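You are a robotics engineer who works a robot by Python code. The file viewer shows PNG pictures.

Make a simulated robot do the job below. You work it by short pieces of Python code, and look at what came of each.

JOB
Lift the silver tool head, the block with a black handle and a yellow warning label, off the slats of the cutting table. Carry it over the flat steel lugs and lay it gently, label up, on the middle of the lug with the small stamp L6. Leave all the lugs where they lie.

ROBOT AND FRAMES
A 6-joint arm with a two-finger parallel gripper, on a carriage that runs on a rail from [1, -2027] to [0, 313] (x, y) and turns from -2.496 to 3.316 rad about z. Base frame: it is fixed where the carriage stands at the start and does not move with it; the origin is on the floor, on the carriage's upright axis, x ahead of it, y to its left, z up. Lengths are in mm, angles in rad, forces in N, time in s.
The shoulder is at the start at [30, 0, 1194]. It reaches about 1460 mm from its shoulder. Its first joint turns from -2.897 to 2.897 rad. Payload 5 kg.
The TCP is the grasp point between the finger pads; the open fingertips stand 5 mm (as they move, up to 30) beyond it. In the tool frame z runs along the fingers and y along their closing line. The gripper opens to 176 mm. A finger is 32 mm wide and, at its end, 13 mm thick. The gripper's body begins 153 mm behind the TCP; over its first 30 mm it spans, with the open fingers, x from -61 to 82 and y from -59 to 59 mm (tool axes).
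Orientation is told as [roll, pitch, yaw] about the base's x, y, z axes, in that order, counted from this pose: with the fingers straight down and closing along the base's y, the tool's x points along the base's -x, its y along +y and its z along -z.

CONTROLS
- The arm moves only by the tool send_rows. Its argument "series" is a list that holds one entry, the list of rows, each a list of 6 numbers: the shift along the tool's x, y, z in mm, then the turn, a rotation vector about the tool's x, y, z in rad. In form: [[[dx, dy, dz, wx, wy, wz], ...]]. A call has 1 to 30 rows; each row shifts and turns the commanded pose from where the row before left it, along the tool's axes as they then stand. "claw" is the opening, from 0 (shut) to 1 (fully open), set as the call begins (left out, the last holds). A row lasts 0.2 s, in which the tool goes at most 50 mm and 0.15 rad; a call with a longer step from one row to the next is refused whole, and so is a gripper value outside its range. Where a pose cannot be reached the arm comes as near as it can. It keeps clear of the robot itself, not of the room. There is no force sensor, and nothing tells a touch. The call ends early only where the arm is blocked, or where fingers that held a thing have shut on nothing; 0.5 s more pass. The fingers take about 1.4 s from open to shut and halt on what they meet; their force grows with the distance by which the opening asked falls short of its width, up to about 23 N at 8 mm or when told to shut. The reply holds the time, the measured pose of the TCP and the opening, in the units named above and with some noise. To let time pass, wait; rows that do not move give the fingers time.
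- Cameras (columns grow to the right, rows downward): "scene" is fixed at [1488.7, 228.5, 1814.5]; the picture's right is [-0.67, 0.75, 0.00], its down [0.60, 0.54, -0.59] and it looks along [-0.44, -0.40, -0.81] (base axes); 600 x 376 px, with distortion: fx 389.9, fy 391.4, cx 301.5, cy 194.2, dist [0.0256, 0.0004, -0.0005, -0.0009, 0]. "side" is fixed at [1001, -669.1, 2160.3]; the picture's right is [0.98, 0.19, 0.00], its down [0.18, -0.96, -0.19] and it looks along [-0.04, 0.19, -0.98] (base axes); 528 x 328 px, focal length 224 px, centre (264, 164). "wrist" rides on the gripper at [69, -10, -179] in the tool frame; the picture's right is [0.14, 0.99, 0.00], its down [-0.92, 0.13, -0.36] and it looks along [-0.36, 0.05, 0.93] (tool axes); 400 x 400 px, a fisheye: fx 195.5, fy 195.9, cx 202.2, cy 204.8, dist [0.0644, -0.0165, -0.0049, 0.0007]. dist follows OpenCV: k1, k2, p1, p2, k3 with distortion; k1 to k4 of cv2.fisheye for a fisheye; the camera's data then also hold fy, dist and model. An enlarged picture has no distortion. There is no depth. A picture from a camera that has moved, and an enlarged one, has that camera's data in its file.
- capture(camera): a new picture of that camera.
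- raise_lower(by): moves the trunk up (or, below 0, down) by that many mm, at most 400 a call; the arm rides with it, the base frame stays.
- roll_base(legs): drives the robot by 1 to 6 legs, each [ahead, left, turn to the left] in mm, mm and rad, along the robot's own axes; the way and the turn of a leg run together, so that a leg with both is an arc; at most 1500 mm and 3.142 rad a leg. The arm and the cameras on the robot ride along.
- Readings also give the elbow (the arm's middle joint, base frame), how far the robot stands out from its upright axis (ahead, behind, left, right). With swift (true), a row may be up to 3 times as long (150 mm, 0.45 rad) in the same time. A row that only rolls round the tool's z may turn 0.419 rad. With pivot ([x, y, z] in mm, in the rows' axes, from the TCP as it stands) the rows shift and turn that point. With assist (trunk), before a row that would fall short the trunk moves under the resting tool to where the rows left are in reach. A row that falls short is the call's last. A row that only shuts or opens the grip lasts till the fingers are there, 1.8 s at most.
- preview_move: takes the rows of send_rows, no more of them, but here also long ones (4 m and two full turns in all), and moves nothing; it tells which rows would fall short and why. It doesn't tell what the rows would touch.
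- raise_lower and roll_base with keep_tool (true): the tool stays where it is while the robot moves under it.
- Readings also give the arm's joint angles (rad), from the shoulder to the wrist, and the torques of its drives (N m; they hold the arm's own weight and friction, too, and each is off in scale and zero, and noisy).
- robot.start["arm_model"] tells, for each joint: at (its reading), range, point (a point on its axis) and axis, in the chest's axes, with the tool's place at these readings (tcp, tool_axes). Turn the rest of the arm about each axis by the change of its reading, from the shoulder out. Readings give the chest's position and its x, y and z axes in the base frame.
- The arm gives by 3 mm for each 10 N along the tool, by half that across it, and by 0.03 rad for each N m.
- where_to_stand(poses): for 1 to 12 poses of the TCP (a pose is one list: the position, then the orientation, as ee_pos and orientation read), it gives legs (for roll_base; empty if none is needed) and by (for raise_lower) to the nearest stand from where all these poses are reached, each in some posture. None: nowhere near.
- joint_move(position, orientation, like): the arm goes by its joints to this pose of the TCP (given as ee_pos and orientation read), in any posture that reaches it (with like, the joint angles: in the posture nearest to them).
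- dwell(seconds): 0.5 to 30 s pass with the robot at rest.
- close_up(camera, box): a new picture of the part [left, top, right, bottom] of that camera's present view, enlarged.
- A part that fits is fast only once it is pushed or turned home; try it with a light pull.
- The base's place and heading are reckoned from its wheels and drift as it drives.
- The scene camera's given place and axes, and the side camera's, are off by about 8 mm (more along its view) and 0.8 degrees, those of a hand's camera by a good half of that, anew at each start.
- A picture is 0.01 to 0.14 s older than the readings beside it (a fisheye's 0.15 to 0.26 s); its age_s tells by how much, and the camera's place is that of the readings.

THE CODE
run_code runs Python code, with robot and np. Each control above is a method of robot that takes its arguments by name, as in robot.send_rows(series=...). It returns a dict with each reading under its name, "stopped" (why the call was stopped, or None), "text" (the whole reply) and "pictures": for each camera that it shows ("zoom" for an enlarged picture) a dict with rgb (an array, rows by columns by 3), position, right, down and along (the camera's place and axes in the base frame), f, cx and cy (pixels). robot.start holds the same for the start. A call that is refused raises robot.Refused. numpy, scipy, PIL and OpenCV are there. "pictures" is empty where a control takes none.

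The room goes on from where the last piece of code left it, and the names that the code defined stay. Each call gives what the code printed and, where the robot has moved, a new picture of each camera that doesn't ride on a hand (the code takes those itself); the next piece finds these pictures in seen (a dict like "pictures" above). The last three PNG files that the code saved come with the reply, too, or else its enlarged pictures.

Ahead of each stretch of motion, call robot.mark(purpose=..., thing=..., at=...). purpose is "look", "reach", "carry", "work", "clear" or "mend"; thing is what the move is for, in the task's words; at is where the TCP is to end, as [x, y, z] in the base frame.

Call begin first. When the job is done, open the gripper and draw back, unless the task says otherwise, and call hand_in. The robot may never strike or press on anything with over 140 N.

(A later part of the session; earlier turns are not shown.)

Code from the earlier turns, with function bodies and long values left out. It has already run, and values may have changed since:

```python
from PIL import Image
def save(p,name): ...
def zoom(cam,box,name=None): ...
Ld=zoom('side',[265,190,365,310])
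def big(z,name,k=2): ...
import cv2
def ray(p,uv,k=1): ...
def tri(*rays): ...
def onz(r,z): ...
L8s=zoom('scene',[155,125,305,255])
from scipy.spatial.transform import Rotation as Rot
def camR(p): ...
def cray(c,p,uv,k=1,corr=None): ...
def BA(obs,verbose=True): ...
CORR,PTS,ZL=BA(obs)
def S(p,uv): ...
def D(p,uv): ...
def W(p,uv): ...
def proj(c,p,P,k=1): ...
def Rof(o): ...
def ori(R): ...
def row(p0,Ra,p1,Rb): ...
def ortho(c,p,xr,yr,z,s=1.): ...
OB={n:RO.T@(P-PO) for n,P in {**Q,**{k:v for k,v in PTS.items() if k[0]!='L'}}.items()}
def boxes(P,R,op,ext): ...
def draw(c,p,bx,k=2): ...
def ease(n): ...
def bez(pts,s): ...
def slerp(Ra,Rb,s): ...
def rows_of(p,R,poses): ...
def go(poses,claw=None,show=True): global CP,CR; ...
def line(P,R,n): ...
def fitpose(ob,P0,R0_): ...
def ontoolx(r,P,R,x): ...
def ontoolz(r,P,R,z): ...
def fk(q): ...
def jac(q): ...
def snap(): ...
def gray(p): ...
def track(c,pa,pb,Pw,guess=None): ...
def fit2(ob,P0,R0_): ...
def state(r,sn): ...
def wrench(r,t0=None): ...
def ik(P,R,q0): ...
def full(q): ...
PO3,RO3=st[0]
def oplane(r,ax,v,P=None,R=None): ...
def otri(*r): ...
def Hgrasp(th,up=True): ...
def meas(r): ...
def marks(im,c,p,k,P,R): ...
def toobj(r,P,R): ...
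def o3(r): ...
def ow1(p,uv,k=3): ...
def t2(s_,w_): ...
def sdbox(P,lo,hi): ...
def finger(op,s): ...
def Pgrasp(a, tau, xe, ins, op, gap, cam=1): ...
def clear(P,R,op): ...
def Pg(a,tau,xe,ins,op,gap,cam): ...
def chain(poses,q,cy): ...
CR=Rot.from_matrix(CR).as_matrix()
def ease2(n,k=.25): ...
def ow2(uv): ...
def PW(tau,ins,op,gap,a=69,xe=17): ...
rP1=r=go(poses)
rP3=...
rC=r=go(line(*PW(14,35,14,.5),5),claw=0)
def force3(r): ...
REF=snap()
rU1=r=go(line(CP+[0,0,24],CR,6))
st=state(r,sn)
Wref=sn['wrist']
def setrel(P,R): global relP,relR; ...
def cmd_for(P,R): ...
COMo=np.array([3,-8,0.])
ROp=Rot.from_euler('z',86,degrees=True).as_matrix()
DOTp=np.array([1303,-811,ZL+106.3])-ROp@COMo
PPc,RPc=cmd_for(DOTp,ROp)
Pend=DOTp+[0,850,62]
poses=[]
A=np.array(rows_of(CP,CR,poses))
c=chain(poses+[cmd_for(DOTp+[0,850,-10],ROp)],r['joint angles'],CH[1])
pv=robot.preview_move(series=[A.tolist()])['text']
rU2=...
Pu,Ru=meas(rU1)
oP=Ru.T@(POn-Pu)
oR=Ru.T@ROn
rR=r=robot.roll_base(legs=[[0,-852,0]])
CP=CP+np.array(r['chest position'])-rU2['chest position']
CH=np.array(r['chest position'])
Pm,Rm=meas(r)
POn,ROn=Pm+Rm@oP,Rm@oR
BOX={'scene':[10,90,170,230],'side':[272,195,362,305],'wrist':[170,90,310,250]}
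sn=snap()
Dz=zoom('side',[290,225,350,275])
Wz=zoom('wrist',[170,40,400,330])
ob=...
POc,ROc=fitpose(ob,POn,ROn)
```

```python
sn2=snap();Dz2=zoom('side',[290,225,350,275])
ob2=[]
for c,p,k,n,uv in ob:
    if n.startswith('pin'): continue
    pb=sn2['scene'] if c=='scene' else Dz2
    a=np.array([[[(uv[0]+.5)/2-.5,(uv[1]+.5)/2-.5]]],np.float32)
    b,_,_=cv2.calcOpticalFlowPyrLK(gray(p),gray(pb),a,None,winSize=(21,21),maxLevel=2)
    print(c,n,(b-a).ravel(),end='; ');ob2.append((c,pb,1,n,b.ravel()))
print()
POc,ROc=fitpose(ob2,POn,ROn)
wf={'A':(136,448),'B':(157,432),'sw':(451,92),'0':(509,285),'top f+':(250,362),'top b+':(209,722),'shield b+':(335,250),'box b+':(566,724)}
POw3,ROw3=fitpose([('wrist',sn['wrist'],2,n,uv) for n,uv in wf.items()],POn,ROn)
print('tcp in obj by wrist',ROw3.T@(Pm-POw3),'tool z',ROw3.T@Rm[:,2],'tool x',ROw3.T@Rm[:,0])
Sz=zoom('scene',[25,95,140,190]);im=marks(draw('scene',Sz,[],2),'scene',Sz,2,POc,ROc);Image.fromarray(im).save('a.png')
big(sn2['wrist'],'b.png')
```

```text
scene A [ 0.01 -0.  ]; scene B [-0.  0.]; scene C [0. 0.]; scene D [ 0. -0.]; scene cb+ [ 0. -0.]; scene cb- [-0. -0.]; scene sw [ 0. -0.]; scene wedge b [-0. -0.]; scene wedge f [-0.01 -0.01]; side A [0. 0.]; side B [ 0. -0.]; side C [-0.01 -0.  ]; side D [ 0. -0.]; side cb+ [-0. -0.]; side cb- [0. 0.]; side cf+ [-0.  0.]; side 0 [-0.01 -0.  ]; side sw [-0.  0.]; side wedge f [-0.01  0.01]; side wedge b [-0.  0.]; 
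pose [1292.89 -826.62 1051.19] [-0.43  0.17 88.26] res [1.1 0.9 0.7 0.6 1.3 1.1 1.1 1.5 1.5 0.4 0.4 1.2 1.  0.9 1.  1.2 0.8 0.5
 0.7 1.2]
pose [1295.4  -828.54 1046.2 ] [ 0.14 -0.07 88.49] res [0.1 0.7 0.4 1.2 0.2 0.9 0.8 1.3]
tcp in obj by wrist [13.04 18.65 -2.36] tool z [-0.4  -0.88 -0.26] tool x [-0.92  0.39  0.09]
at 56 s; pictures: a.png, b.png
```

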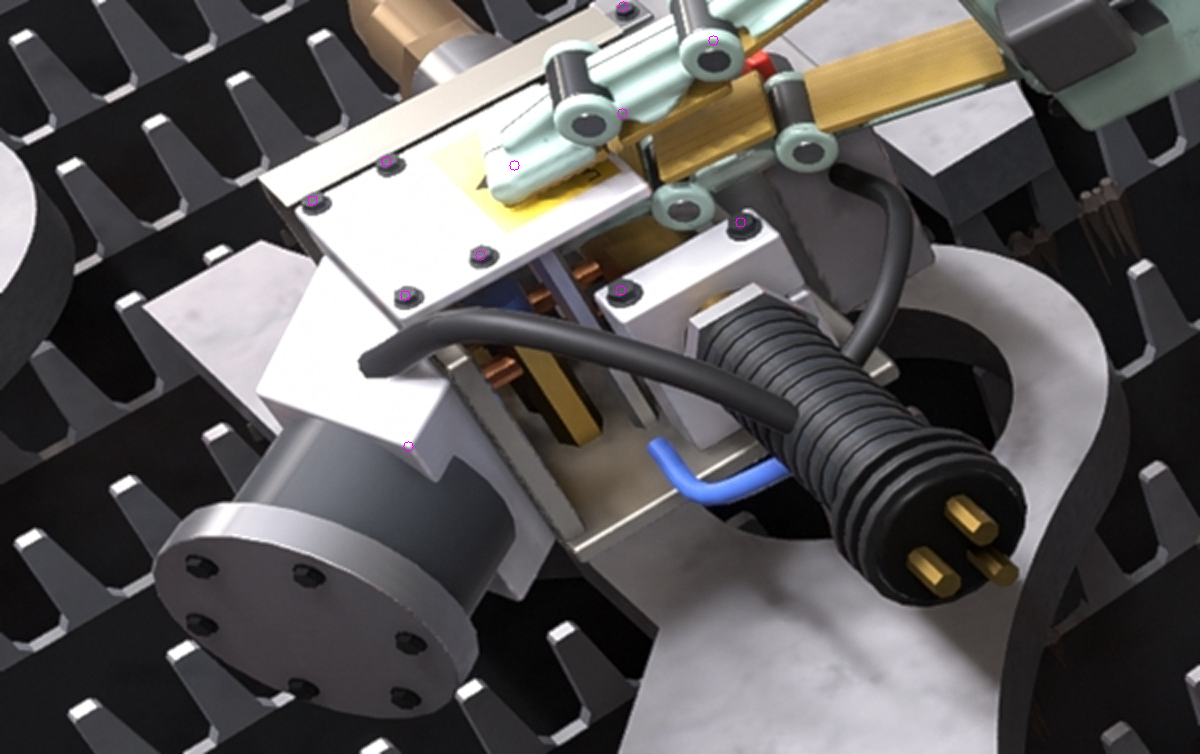

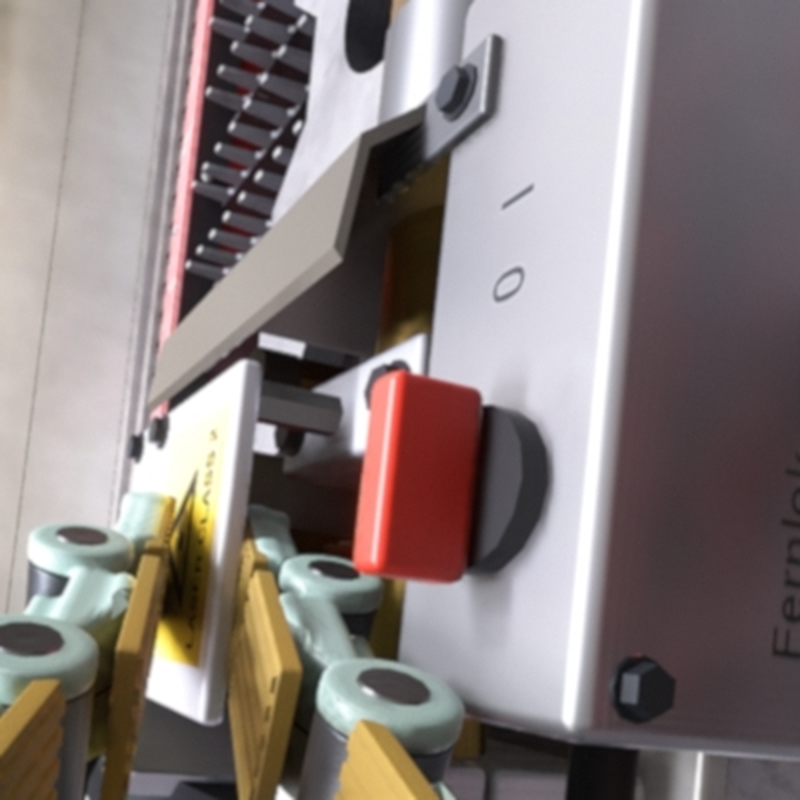

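```python
Rz=Rot.from_euler('z',-0.013).as_matrix();CR=Rz@CR;CP=CH+Rz@(CP-CH);print(CP,Pm)
d=np.array([1295,-812,0])-POc;d[2]=0
dz=np.cumsum([2,5,8,9,9,8,6,4.5,3.5,2.8,2.4,2.3,2.3,2.3,2.2,1.7]);print(dz[-1])
lat=np.r_[ease(8),np.ones(8)]
robot.mark(purpose='carry',thing='silver tool head',at=[float(v) for v in Pm+d-[0,0,62]])
rDn=r=go([(CP+d*a-[0,0,z],CR) for a,z in zip(lat,dz)])
def relook(Pg_,Rg_,ref,Pr,Rr):
    new={'scene':zoom('scene',BOX['scene']),'side':zoom('side',[288,222,348,272])}
    o=[]
    for c,ns in (('scene',['A','B','C','D','cb+','cb-','sw','wedge b','wedge f']),('side',['A','B','C','D','cb+','cb-','cf+','0','sw','wedge f'])):
        B=np.array([OB[n] for n in ns])
        o+=[(c,new[c],n,uv) for n,uv in zip(ns,track(c,ref[c],new[c],Pr+B@Rr.T,Pg_+B@Rg_.T))]
    P,R,e=fit2(o,Pg_,Rg_);print('head',P,np.degrees(Rot.from_matrix(R).as_euler('xyz')),'res',round(e,2))
    return P,R,new
POd,ROd,snd=relook(np.array([1295,-812,989.3]),ROc,{'scene':sn2['scene'],'side':Dz2},POc,ROc)
for c,nm in (('scene','a.png'),('side','b.png')): Image.fromarray(marks(draw(c,snd[c],[],2),c,snd[c],2,POd,ROd)).save(nm)
Wd=zoom('wrist',BOX['wrist']);big(Wd,'c.png')
```

```text
[1272.4  -815.66 1054.32] [1277.1 -815.  1043.9]
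71.0
None cmd [1274.52 -801.04  983.32] [-1.332, 0.083, 1.137] got [1275.9, -801.2, 985.7] [-1.319, 0.089, 1.139] open 15.7 
 q [0.075, 1.189, 0.0, 1.243, -2.56, 0.679, 1.1] tq [2.85, -79.82, 3.6, -14.87, 0.64, 1.55, -0.44]
head [1293.1  -812.97  991.19] [-0.21  0.42 89.04] res 0.27
at 59 s; pictures: scene, side, a.png, b.png, c.png
```

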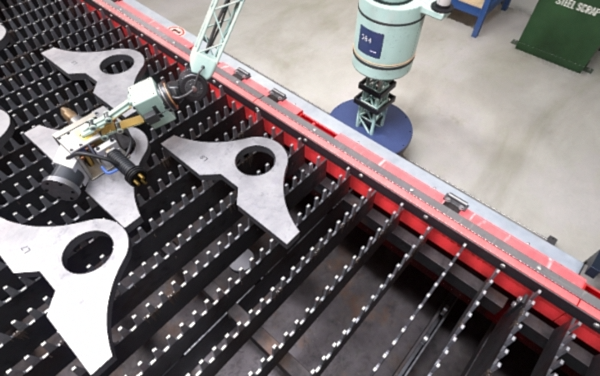

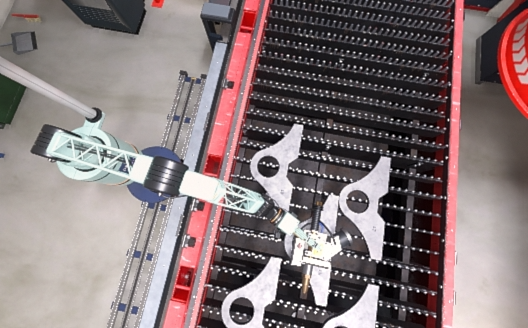

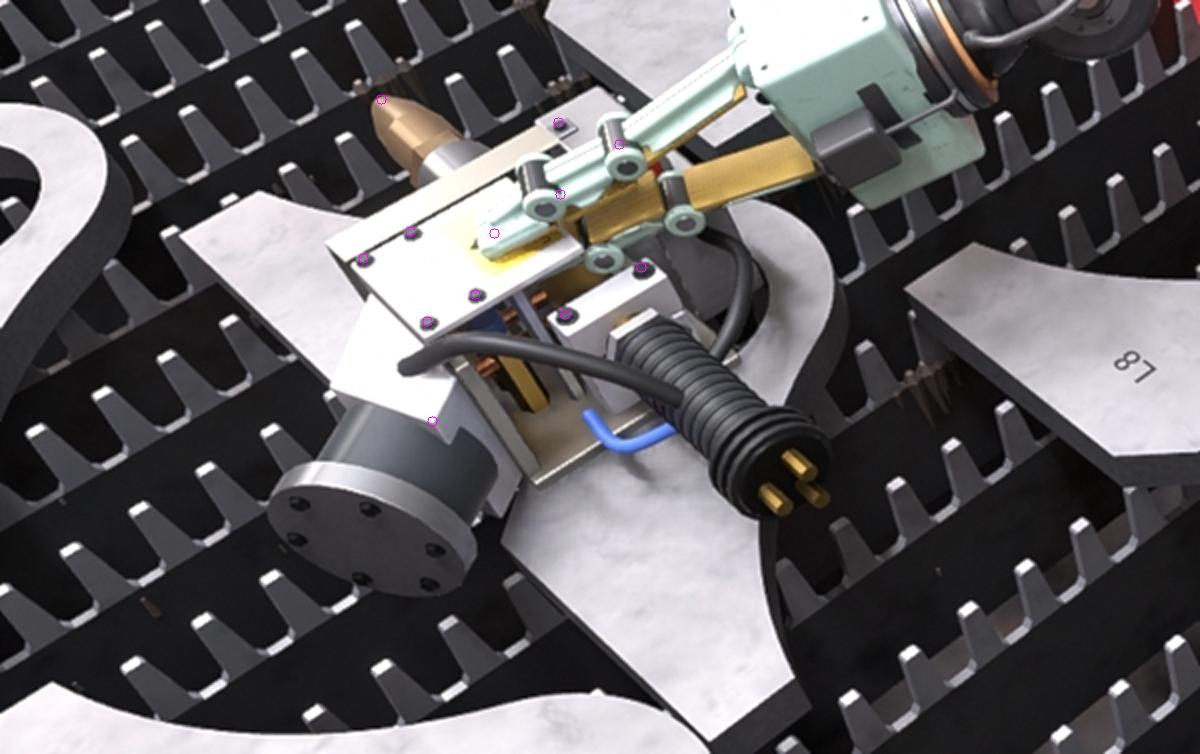

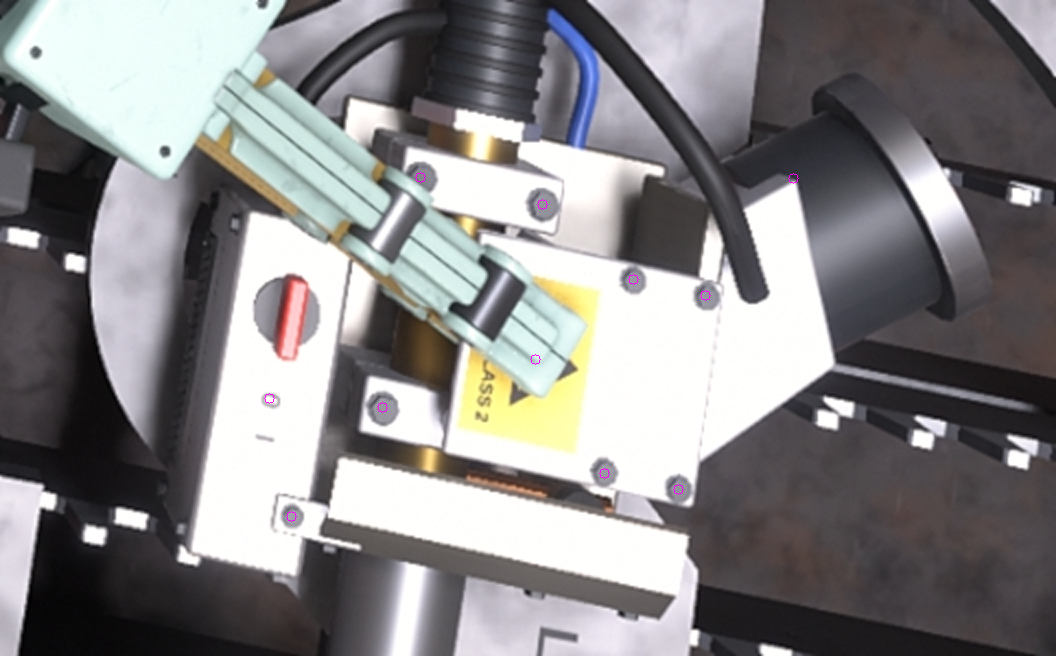

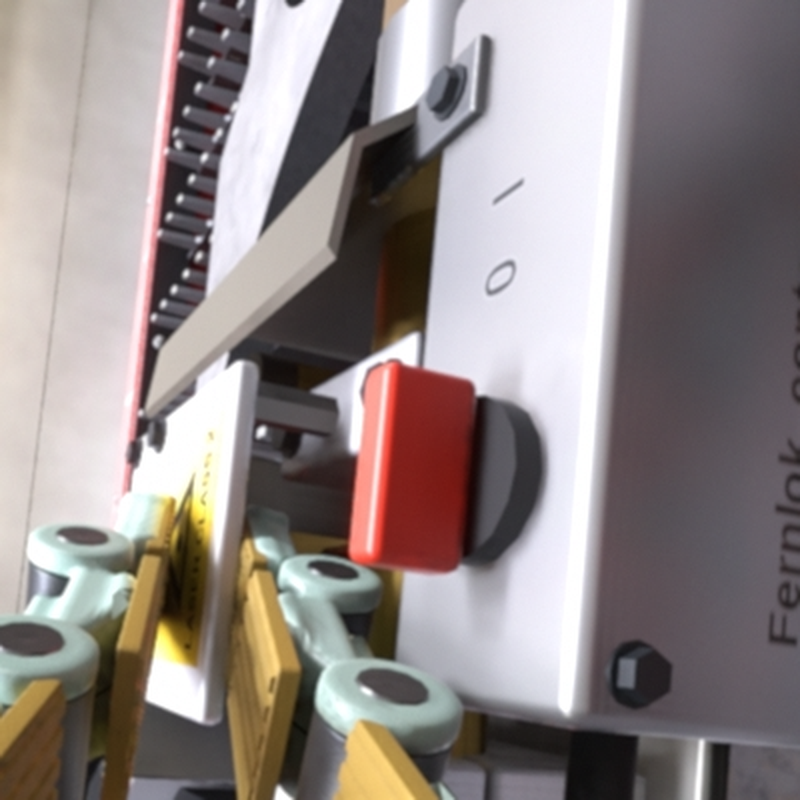

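```python
wref={'A':(133,438),'B':(157,424),'sw':(463,90),'0':(521,295),'top f+':(250,358),'top b+':(210,723),'shield b+':(340,252),'box b+':(580,748)}
wnow={'A':(133,451),'B':(155,434),'sw':(440,93),'0':(500,278),'top f+':(245,364),'top b+':(205,719),'shield b+':(326,249),'box b+':(569,714)}
Pr_,Rr_=fitpose([('wrist',REF['wrist'],2,n,uv) for n,uv in wref.items()],PO3,RO3)
Pn_,Rn_=fitpose([('wrist',Wd,2,n,uv) for n,uv in wnow.items()],POd,ROd)
TR=Rn_@Rr_.T
POe,ROe=Pn_+TR@(PO3-Pr_),TR@RO3      # head pose now, in the same sense as PO3 at the pick
def inobj(r,P,R):
    p,Rr=meas(r);p=p+Rr@[-.3,-1.6,.5];return R.T@(p-P),R.T@Rr
for nm,rr,P,R in (('open in',rP3,PO3,RO3),('edge',rP1,PO3,RO3),('closed',rC,PO3,RO3),('now',rDn,POe,ROe)):
    p,Rr=inobj(rr,P,R);z=Rr[:,2]
    print(nm,p,'a',np.degrees(np.arccos(-z[0])).round(1),'tau',np.degrees(np.arctan2(-z[2],-z[1])).round(1),Rr[:,1],clear(p,Rr,rr['opening']))
Pm,Rm=meas(rDn)
OFF2=Pm+Rm@[-.3,-1.6,.5]-CP-[0,0,1];DR2=CR@Rm.T;print(OFF2,1000*Rot.from_matrix(DR2).as_rotvec())
```

```text
pose [975.33  71.41 955.42] [3.86 0.68 1.42] res [0.1 0.4 0.5 1.3 0.7 0.7 1.1 0.9]
pose [1295.69 -812.39  987.76] [-0.29  0.6  89.18] res [0.1 0.3 0.3 1.1 0.2 0.3 1.1 0.5]
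open in [15.27 13.82  2.8 ] a 69.2 tau 23.0 [-0.    0.39 -0.92] {'plate': 0.2, 'tube': 5.6, 'clampB': 2.6, 'clampF': 12.1, 'box': 4.8, 'switch': 9.3, 'post': 6.5}
edge [25.94 45.68 12.45] a 69.0 tau 23.7 [ 0.    0.4  -0.92] {'plate': 3.9, 'tube': 13.7, 'clampB': 6.8, 'clampF': 24.1, 'box': 4.2, 'switch': 7.1, 'post': 27.8}
closed [14.47 16.84 -1.88] a 69.1 tau 16.7 [ 0.01  0.28 -0.96] {'plate': -1.2, 'tube': 6.2, 'clampB': 1.2, 'clampF': 12.1, 'box': 0.5, 'switch': 9.3, 'post': 6.7}
now [10.9  19.33 -3.15] a 66.4 tau 15.7 [ 0.01  0.26 -0.96] {'plate': -2.1, 'tube': 4.9, 'clampB': 0.8, 'clampF': 7.8, 'box': -1.5, 'switch': 8.0, 'post': 10.8}
[ 2.36 -0.14  2.78] [  0.1  -14.81  -0.84]
at 59 s; pictures: none, as the robot has not moved
```

```python
OFF2=OFF2+[0,0,.8]
def PW2(tau,ins,op,gap,a=67.5,xe=15):
    P,R=Pg(a,tau,xe,ins,op,gap,-1);return POe+ROe@P-OFF2,ROe@R
Pout,Rout=PW2(24,-22,28,1.5)
PEND=Pout-95*Rout[:,2]+[0,0,135]
robot.mark(purpose='clear',thing='silver tool head',at=[float(v) for v in PEND])
P_,R_=PW2(23.5,30,28,1.5)
rO=r=go([(CP+(P_-CP)*s,slerp(CR,R_,s)) for s in (.4,.8,1)],claw=28/176)
Wo=zoom('wrist',[170,130,290,250]);big(Wo,'b.png',3)
So=zoom('scene',[60,110,130,165]);big(So,'a.png')
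POf,ROf,snf=relook(POd,ROd,snd,POd,ROd)
```

```text
None cmd [1274.1  -798.64  990.53] [-1.189, 0.148, 1.178] got [1276.9, -798.3, 987.4] [-1.169, 0.154, 1.184] open 27.5 
 q [0.079, 1.148, 0.0, 1.213, -2.388, 0.489, 0.857] tq [0.65, -81.99, 4.49, -14.99, -0.5, 1.05, -0.35]
head [1293.08 -812.96  991.24] [-0.13  0.52 89.07] res 0.06
at 60 s; pictures: scene, side, b.png, a.png
```

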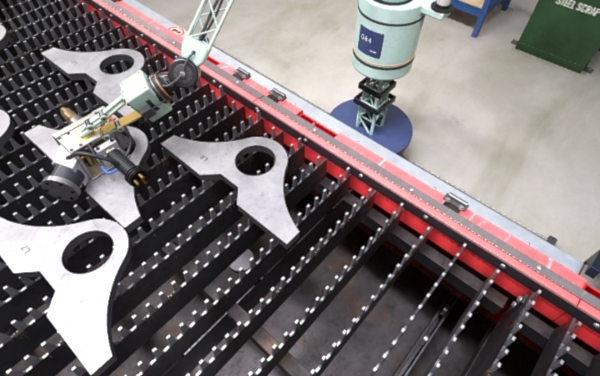

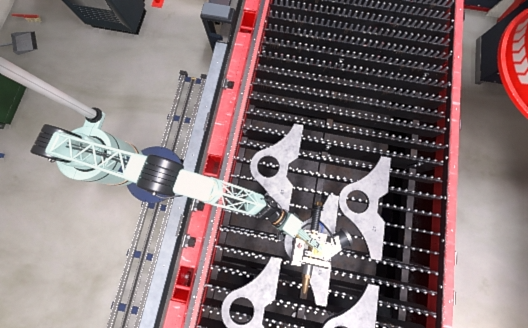

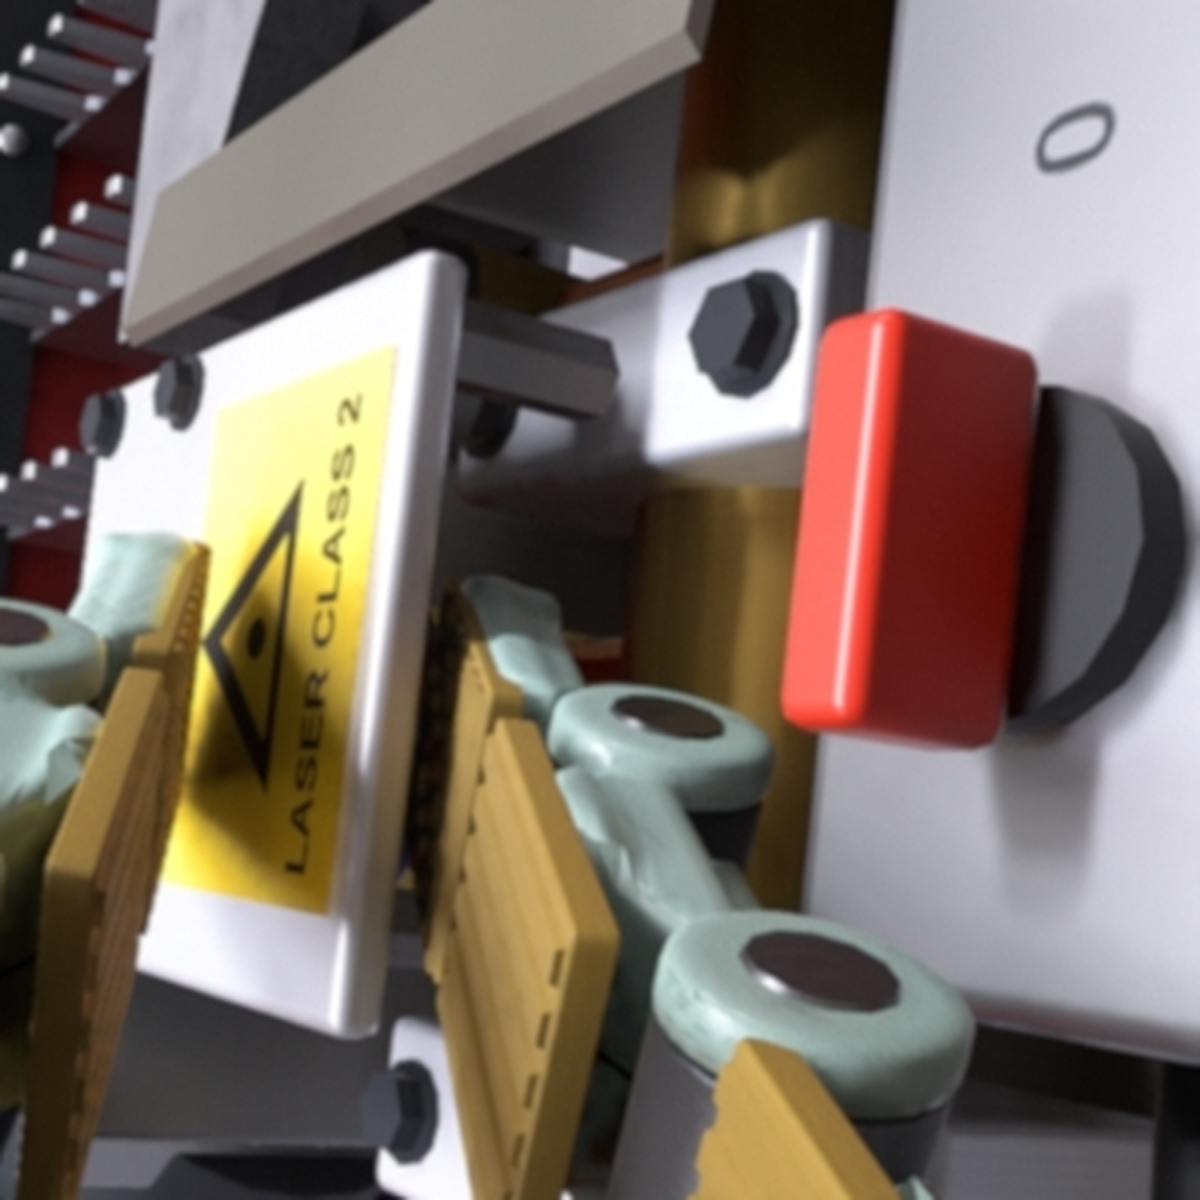

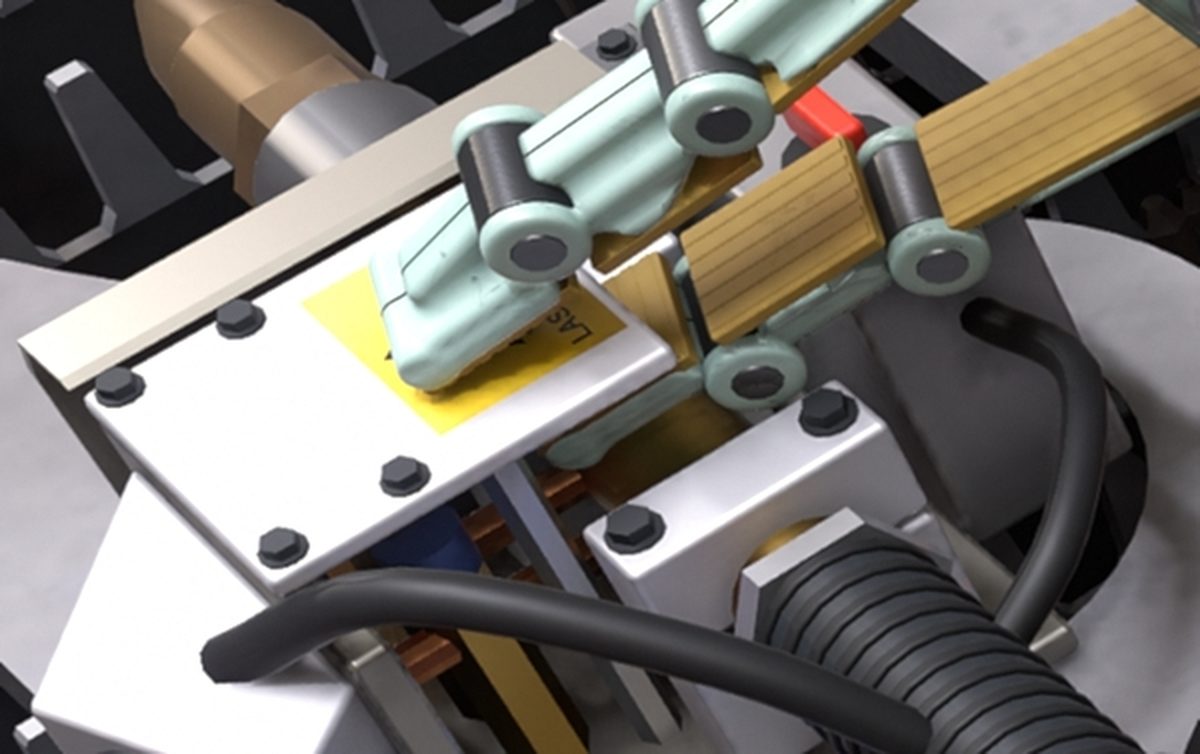

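```python
Rm=meas(rO)[1];zt=Rm[:,2]
up=np.array([0,0,1.]);P0_=CP.copy()
back=[2,7,15,25,37,50,64,77,88,96,100];rise=[1.2,2,2.2,2.2,2.2,4,11,25,43,60,70]
poses=[(P0_-zt*b+up*h,CR) for b,h in zip(back,rise)]
PEND=P0_-zt*175+up*125
print(chain(poses+[(PEND,CR)],rO['joint angles'],CH[1])[[0,5,10,11]])
off=meas(rO)[0]+Rm@[-.3,-1.6,.5]+[0,0,.8]-CP
for P,R in poses: print(min(clear(ROe.T@(P+off-POe),ROe.T@Rm,28).items(),key=lambda t:t[1]),end=' ')
print(clear(ROe.T@(poses[-1][0]+off-POe),ROe.T@Rm,176))
robot.mark(purpose='clear',thing='silver tool head',at=[float(v) for v in PEND])
r=go(poses)
if r['stopped'] is None: r=go(line(PEND,CR,6),claw=1)
Sz=zoom('scene',[15,110,165,235]);Dz=zoom('side',[265,190,365,310])
POz,ROz,snz=relook(POf,ROf,snf,POf,ROf)
big(snz['scene'],'a.png');big(Dz,'b.png')
a=robot.start['pictures']['side']['rgb'];b=robot.capture(camera='side')['pictures']['side']['rgb']
Image.fromarray(np.dstack([a[...,1],b[...,1],b[...,1]])[100:,190:430]).resize((960,912),Image.LANCZOS).save('c.png')
for nm,p0_,p1_,pts in (('L6',Ld,Dz,[(591,636),(657,35),(606,27)]),('L8',L8s,zoom('scene',[155,125,305,255]),[(200,108),(927,690)])):
    a=(np.array(pts,np.float32)/2).reshape(-1,1,2);b,_,_=cv2.calcOpticalFlowPyrLK(gray(p0_),gray(p1_),a,None,winSize=(15,15),maxLevel=0);print(nm,'corner shift px',(b-a).reshape(-1,2))
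```

```text
[[ 0.09  1.14  0.    1.23 -2.42  0.52  0.89  0.  ]
 [ 0.07  1.07  0.    1.38 -2.46  0.58  0.96  0.  ]
 [ 0.05  0.92  0.    1.51 -2.43  0.58  0.94  0.  ]
 [ 0.02  0.76  0.    1.67 -2.37  0.59  0.9   0.  ]]
('box', 1.9) ('clampB', 2.6) ('box', 2.8) ('plate', 3.0) ('plate', 3.0) ('switch', 9.1) ('switch', 12.1) ('switch', 26.6) ('switch', 47.5) ('switch', 67.7) ('switch', 79.3) {'plate': 109.2, 'tube': 112.8, 'clampB': 91.3, 'clampF': 117.2, 'box': 52.3, 'switch': 51.7, 'post': 145.6}
None cmd [1191.13 -758.37 1099.17] [-1.189, 0.148, 1.178] got [1194.3, -757.5, 1093.9] [-1.165, 0.15, 1.188] open 28.2 
 q [0.042, 0.925, 0.0, 1.499, -2.402, 0.548, 0.904] tq [-0.47, -76.64, 4.83, -15.93, -1.07, 1.98, -0.23]
None cmd [1128.9  -728.16 1183.15] [-1.189, 0.148, 1.178] got [1133.6, -729.1, 1181.3] [-1.169, 0.151, 1.184] open 175.6 
 q [0.01, 0.764, 0.0, 1.655, -2.349, 0.564, 0.871] tq [-0.24, -69.23, 5.34, -15.68, -0.96, 1.73, -0.32]
head [1293.03 -812.97  991.11] [-0.24  0.47 89.17] res 0.1
L6 corner shift px [[-0.   -0.01]
 [ 0.01  0.01]
 [ 0.02  0.  ]]
L8 corner shift px [[ 0.04 -0.  ]
 [-0.   -0.01]]
at 65 s; pictures: scene, side, a.png, b.png, c.png
```

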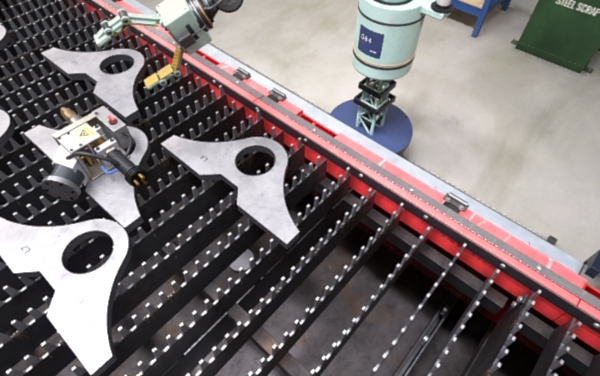

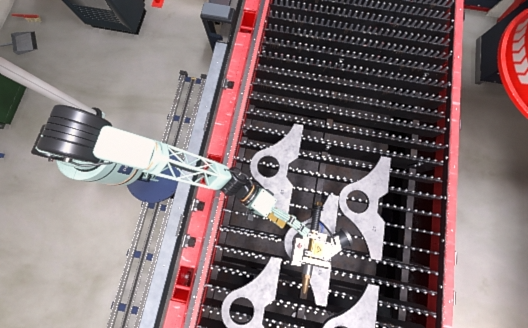

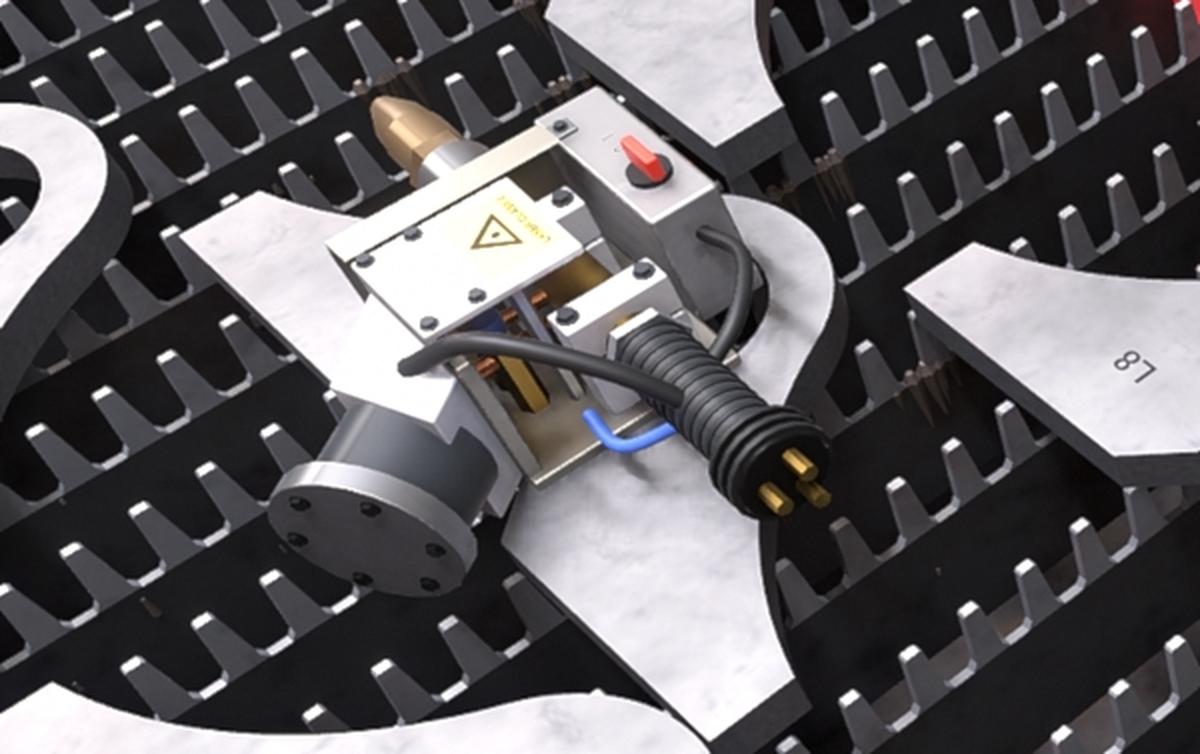

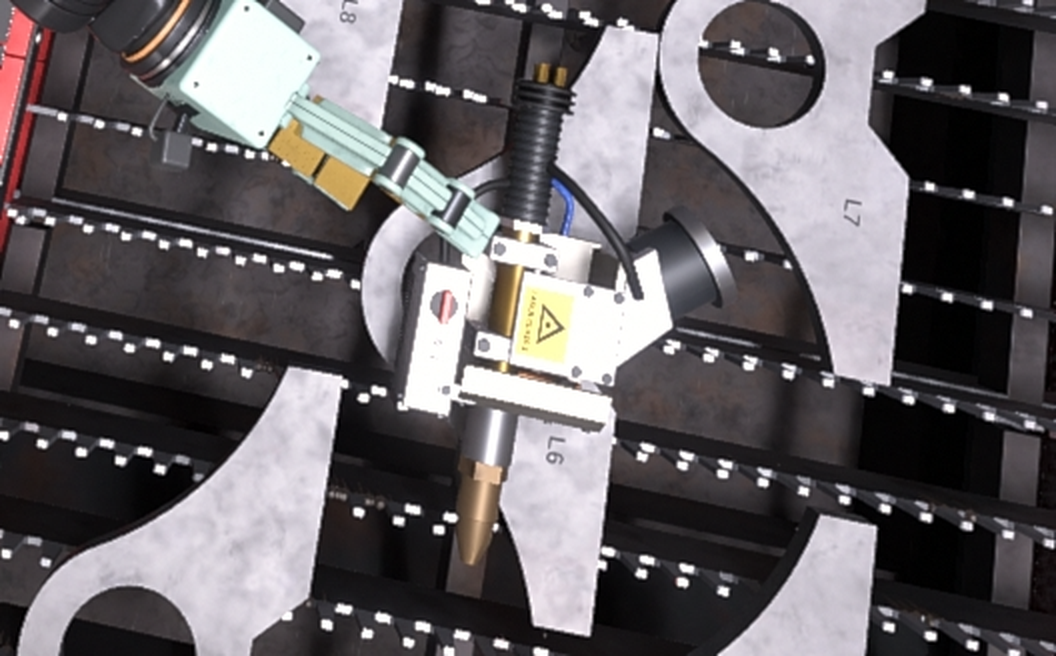

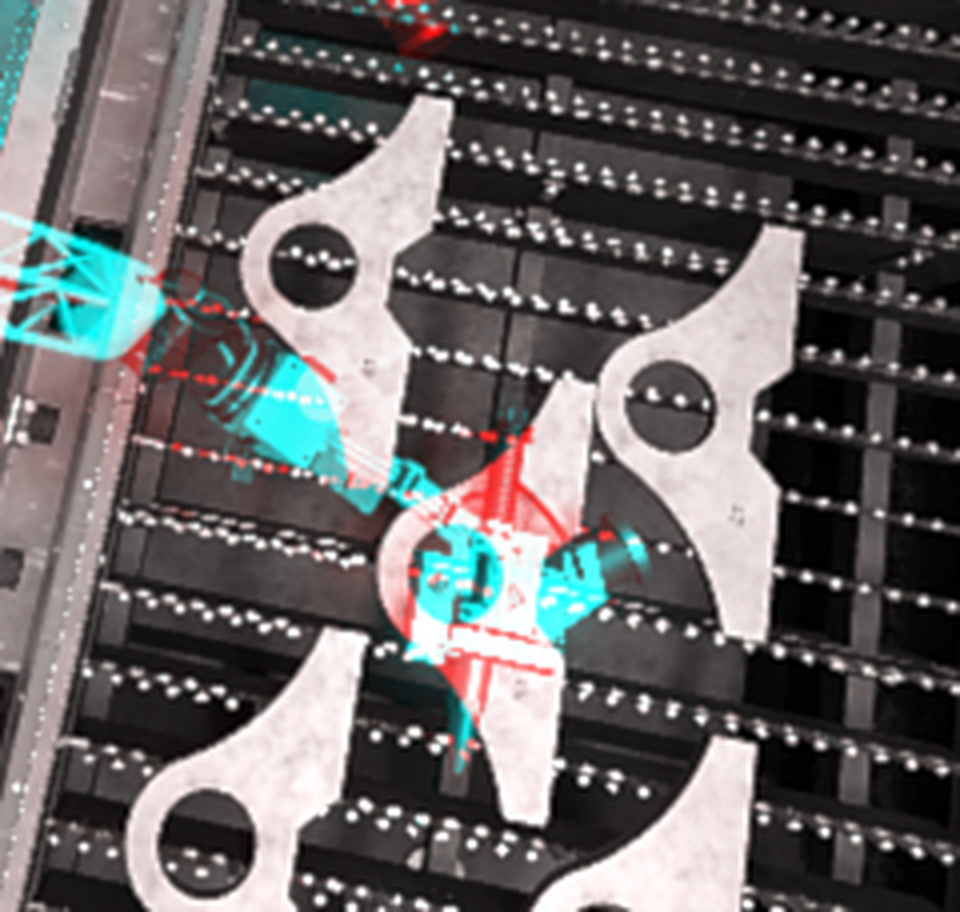

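Request:
hand_in()

```text
Handed in.
```

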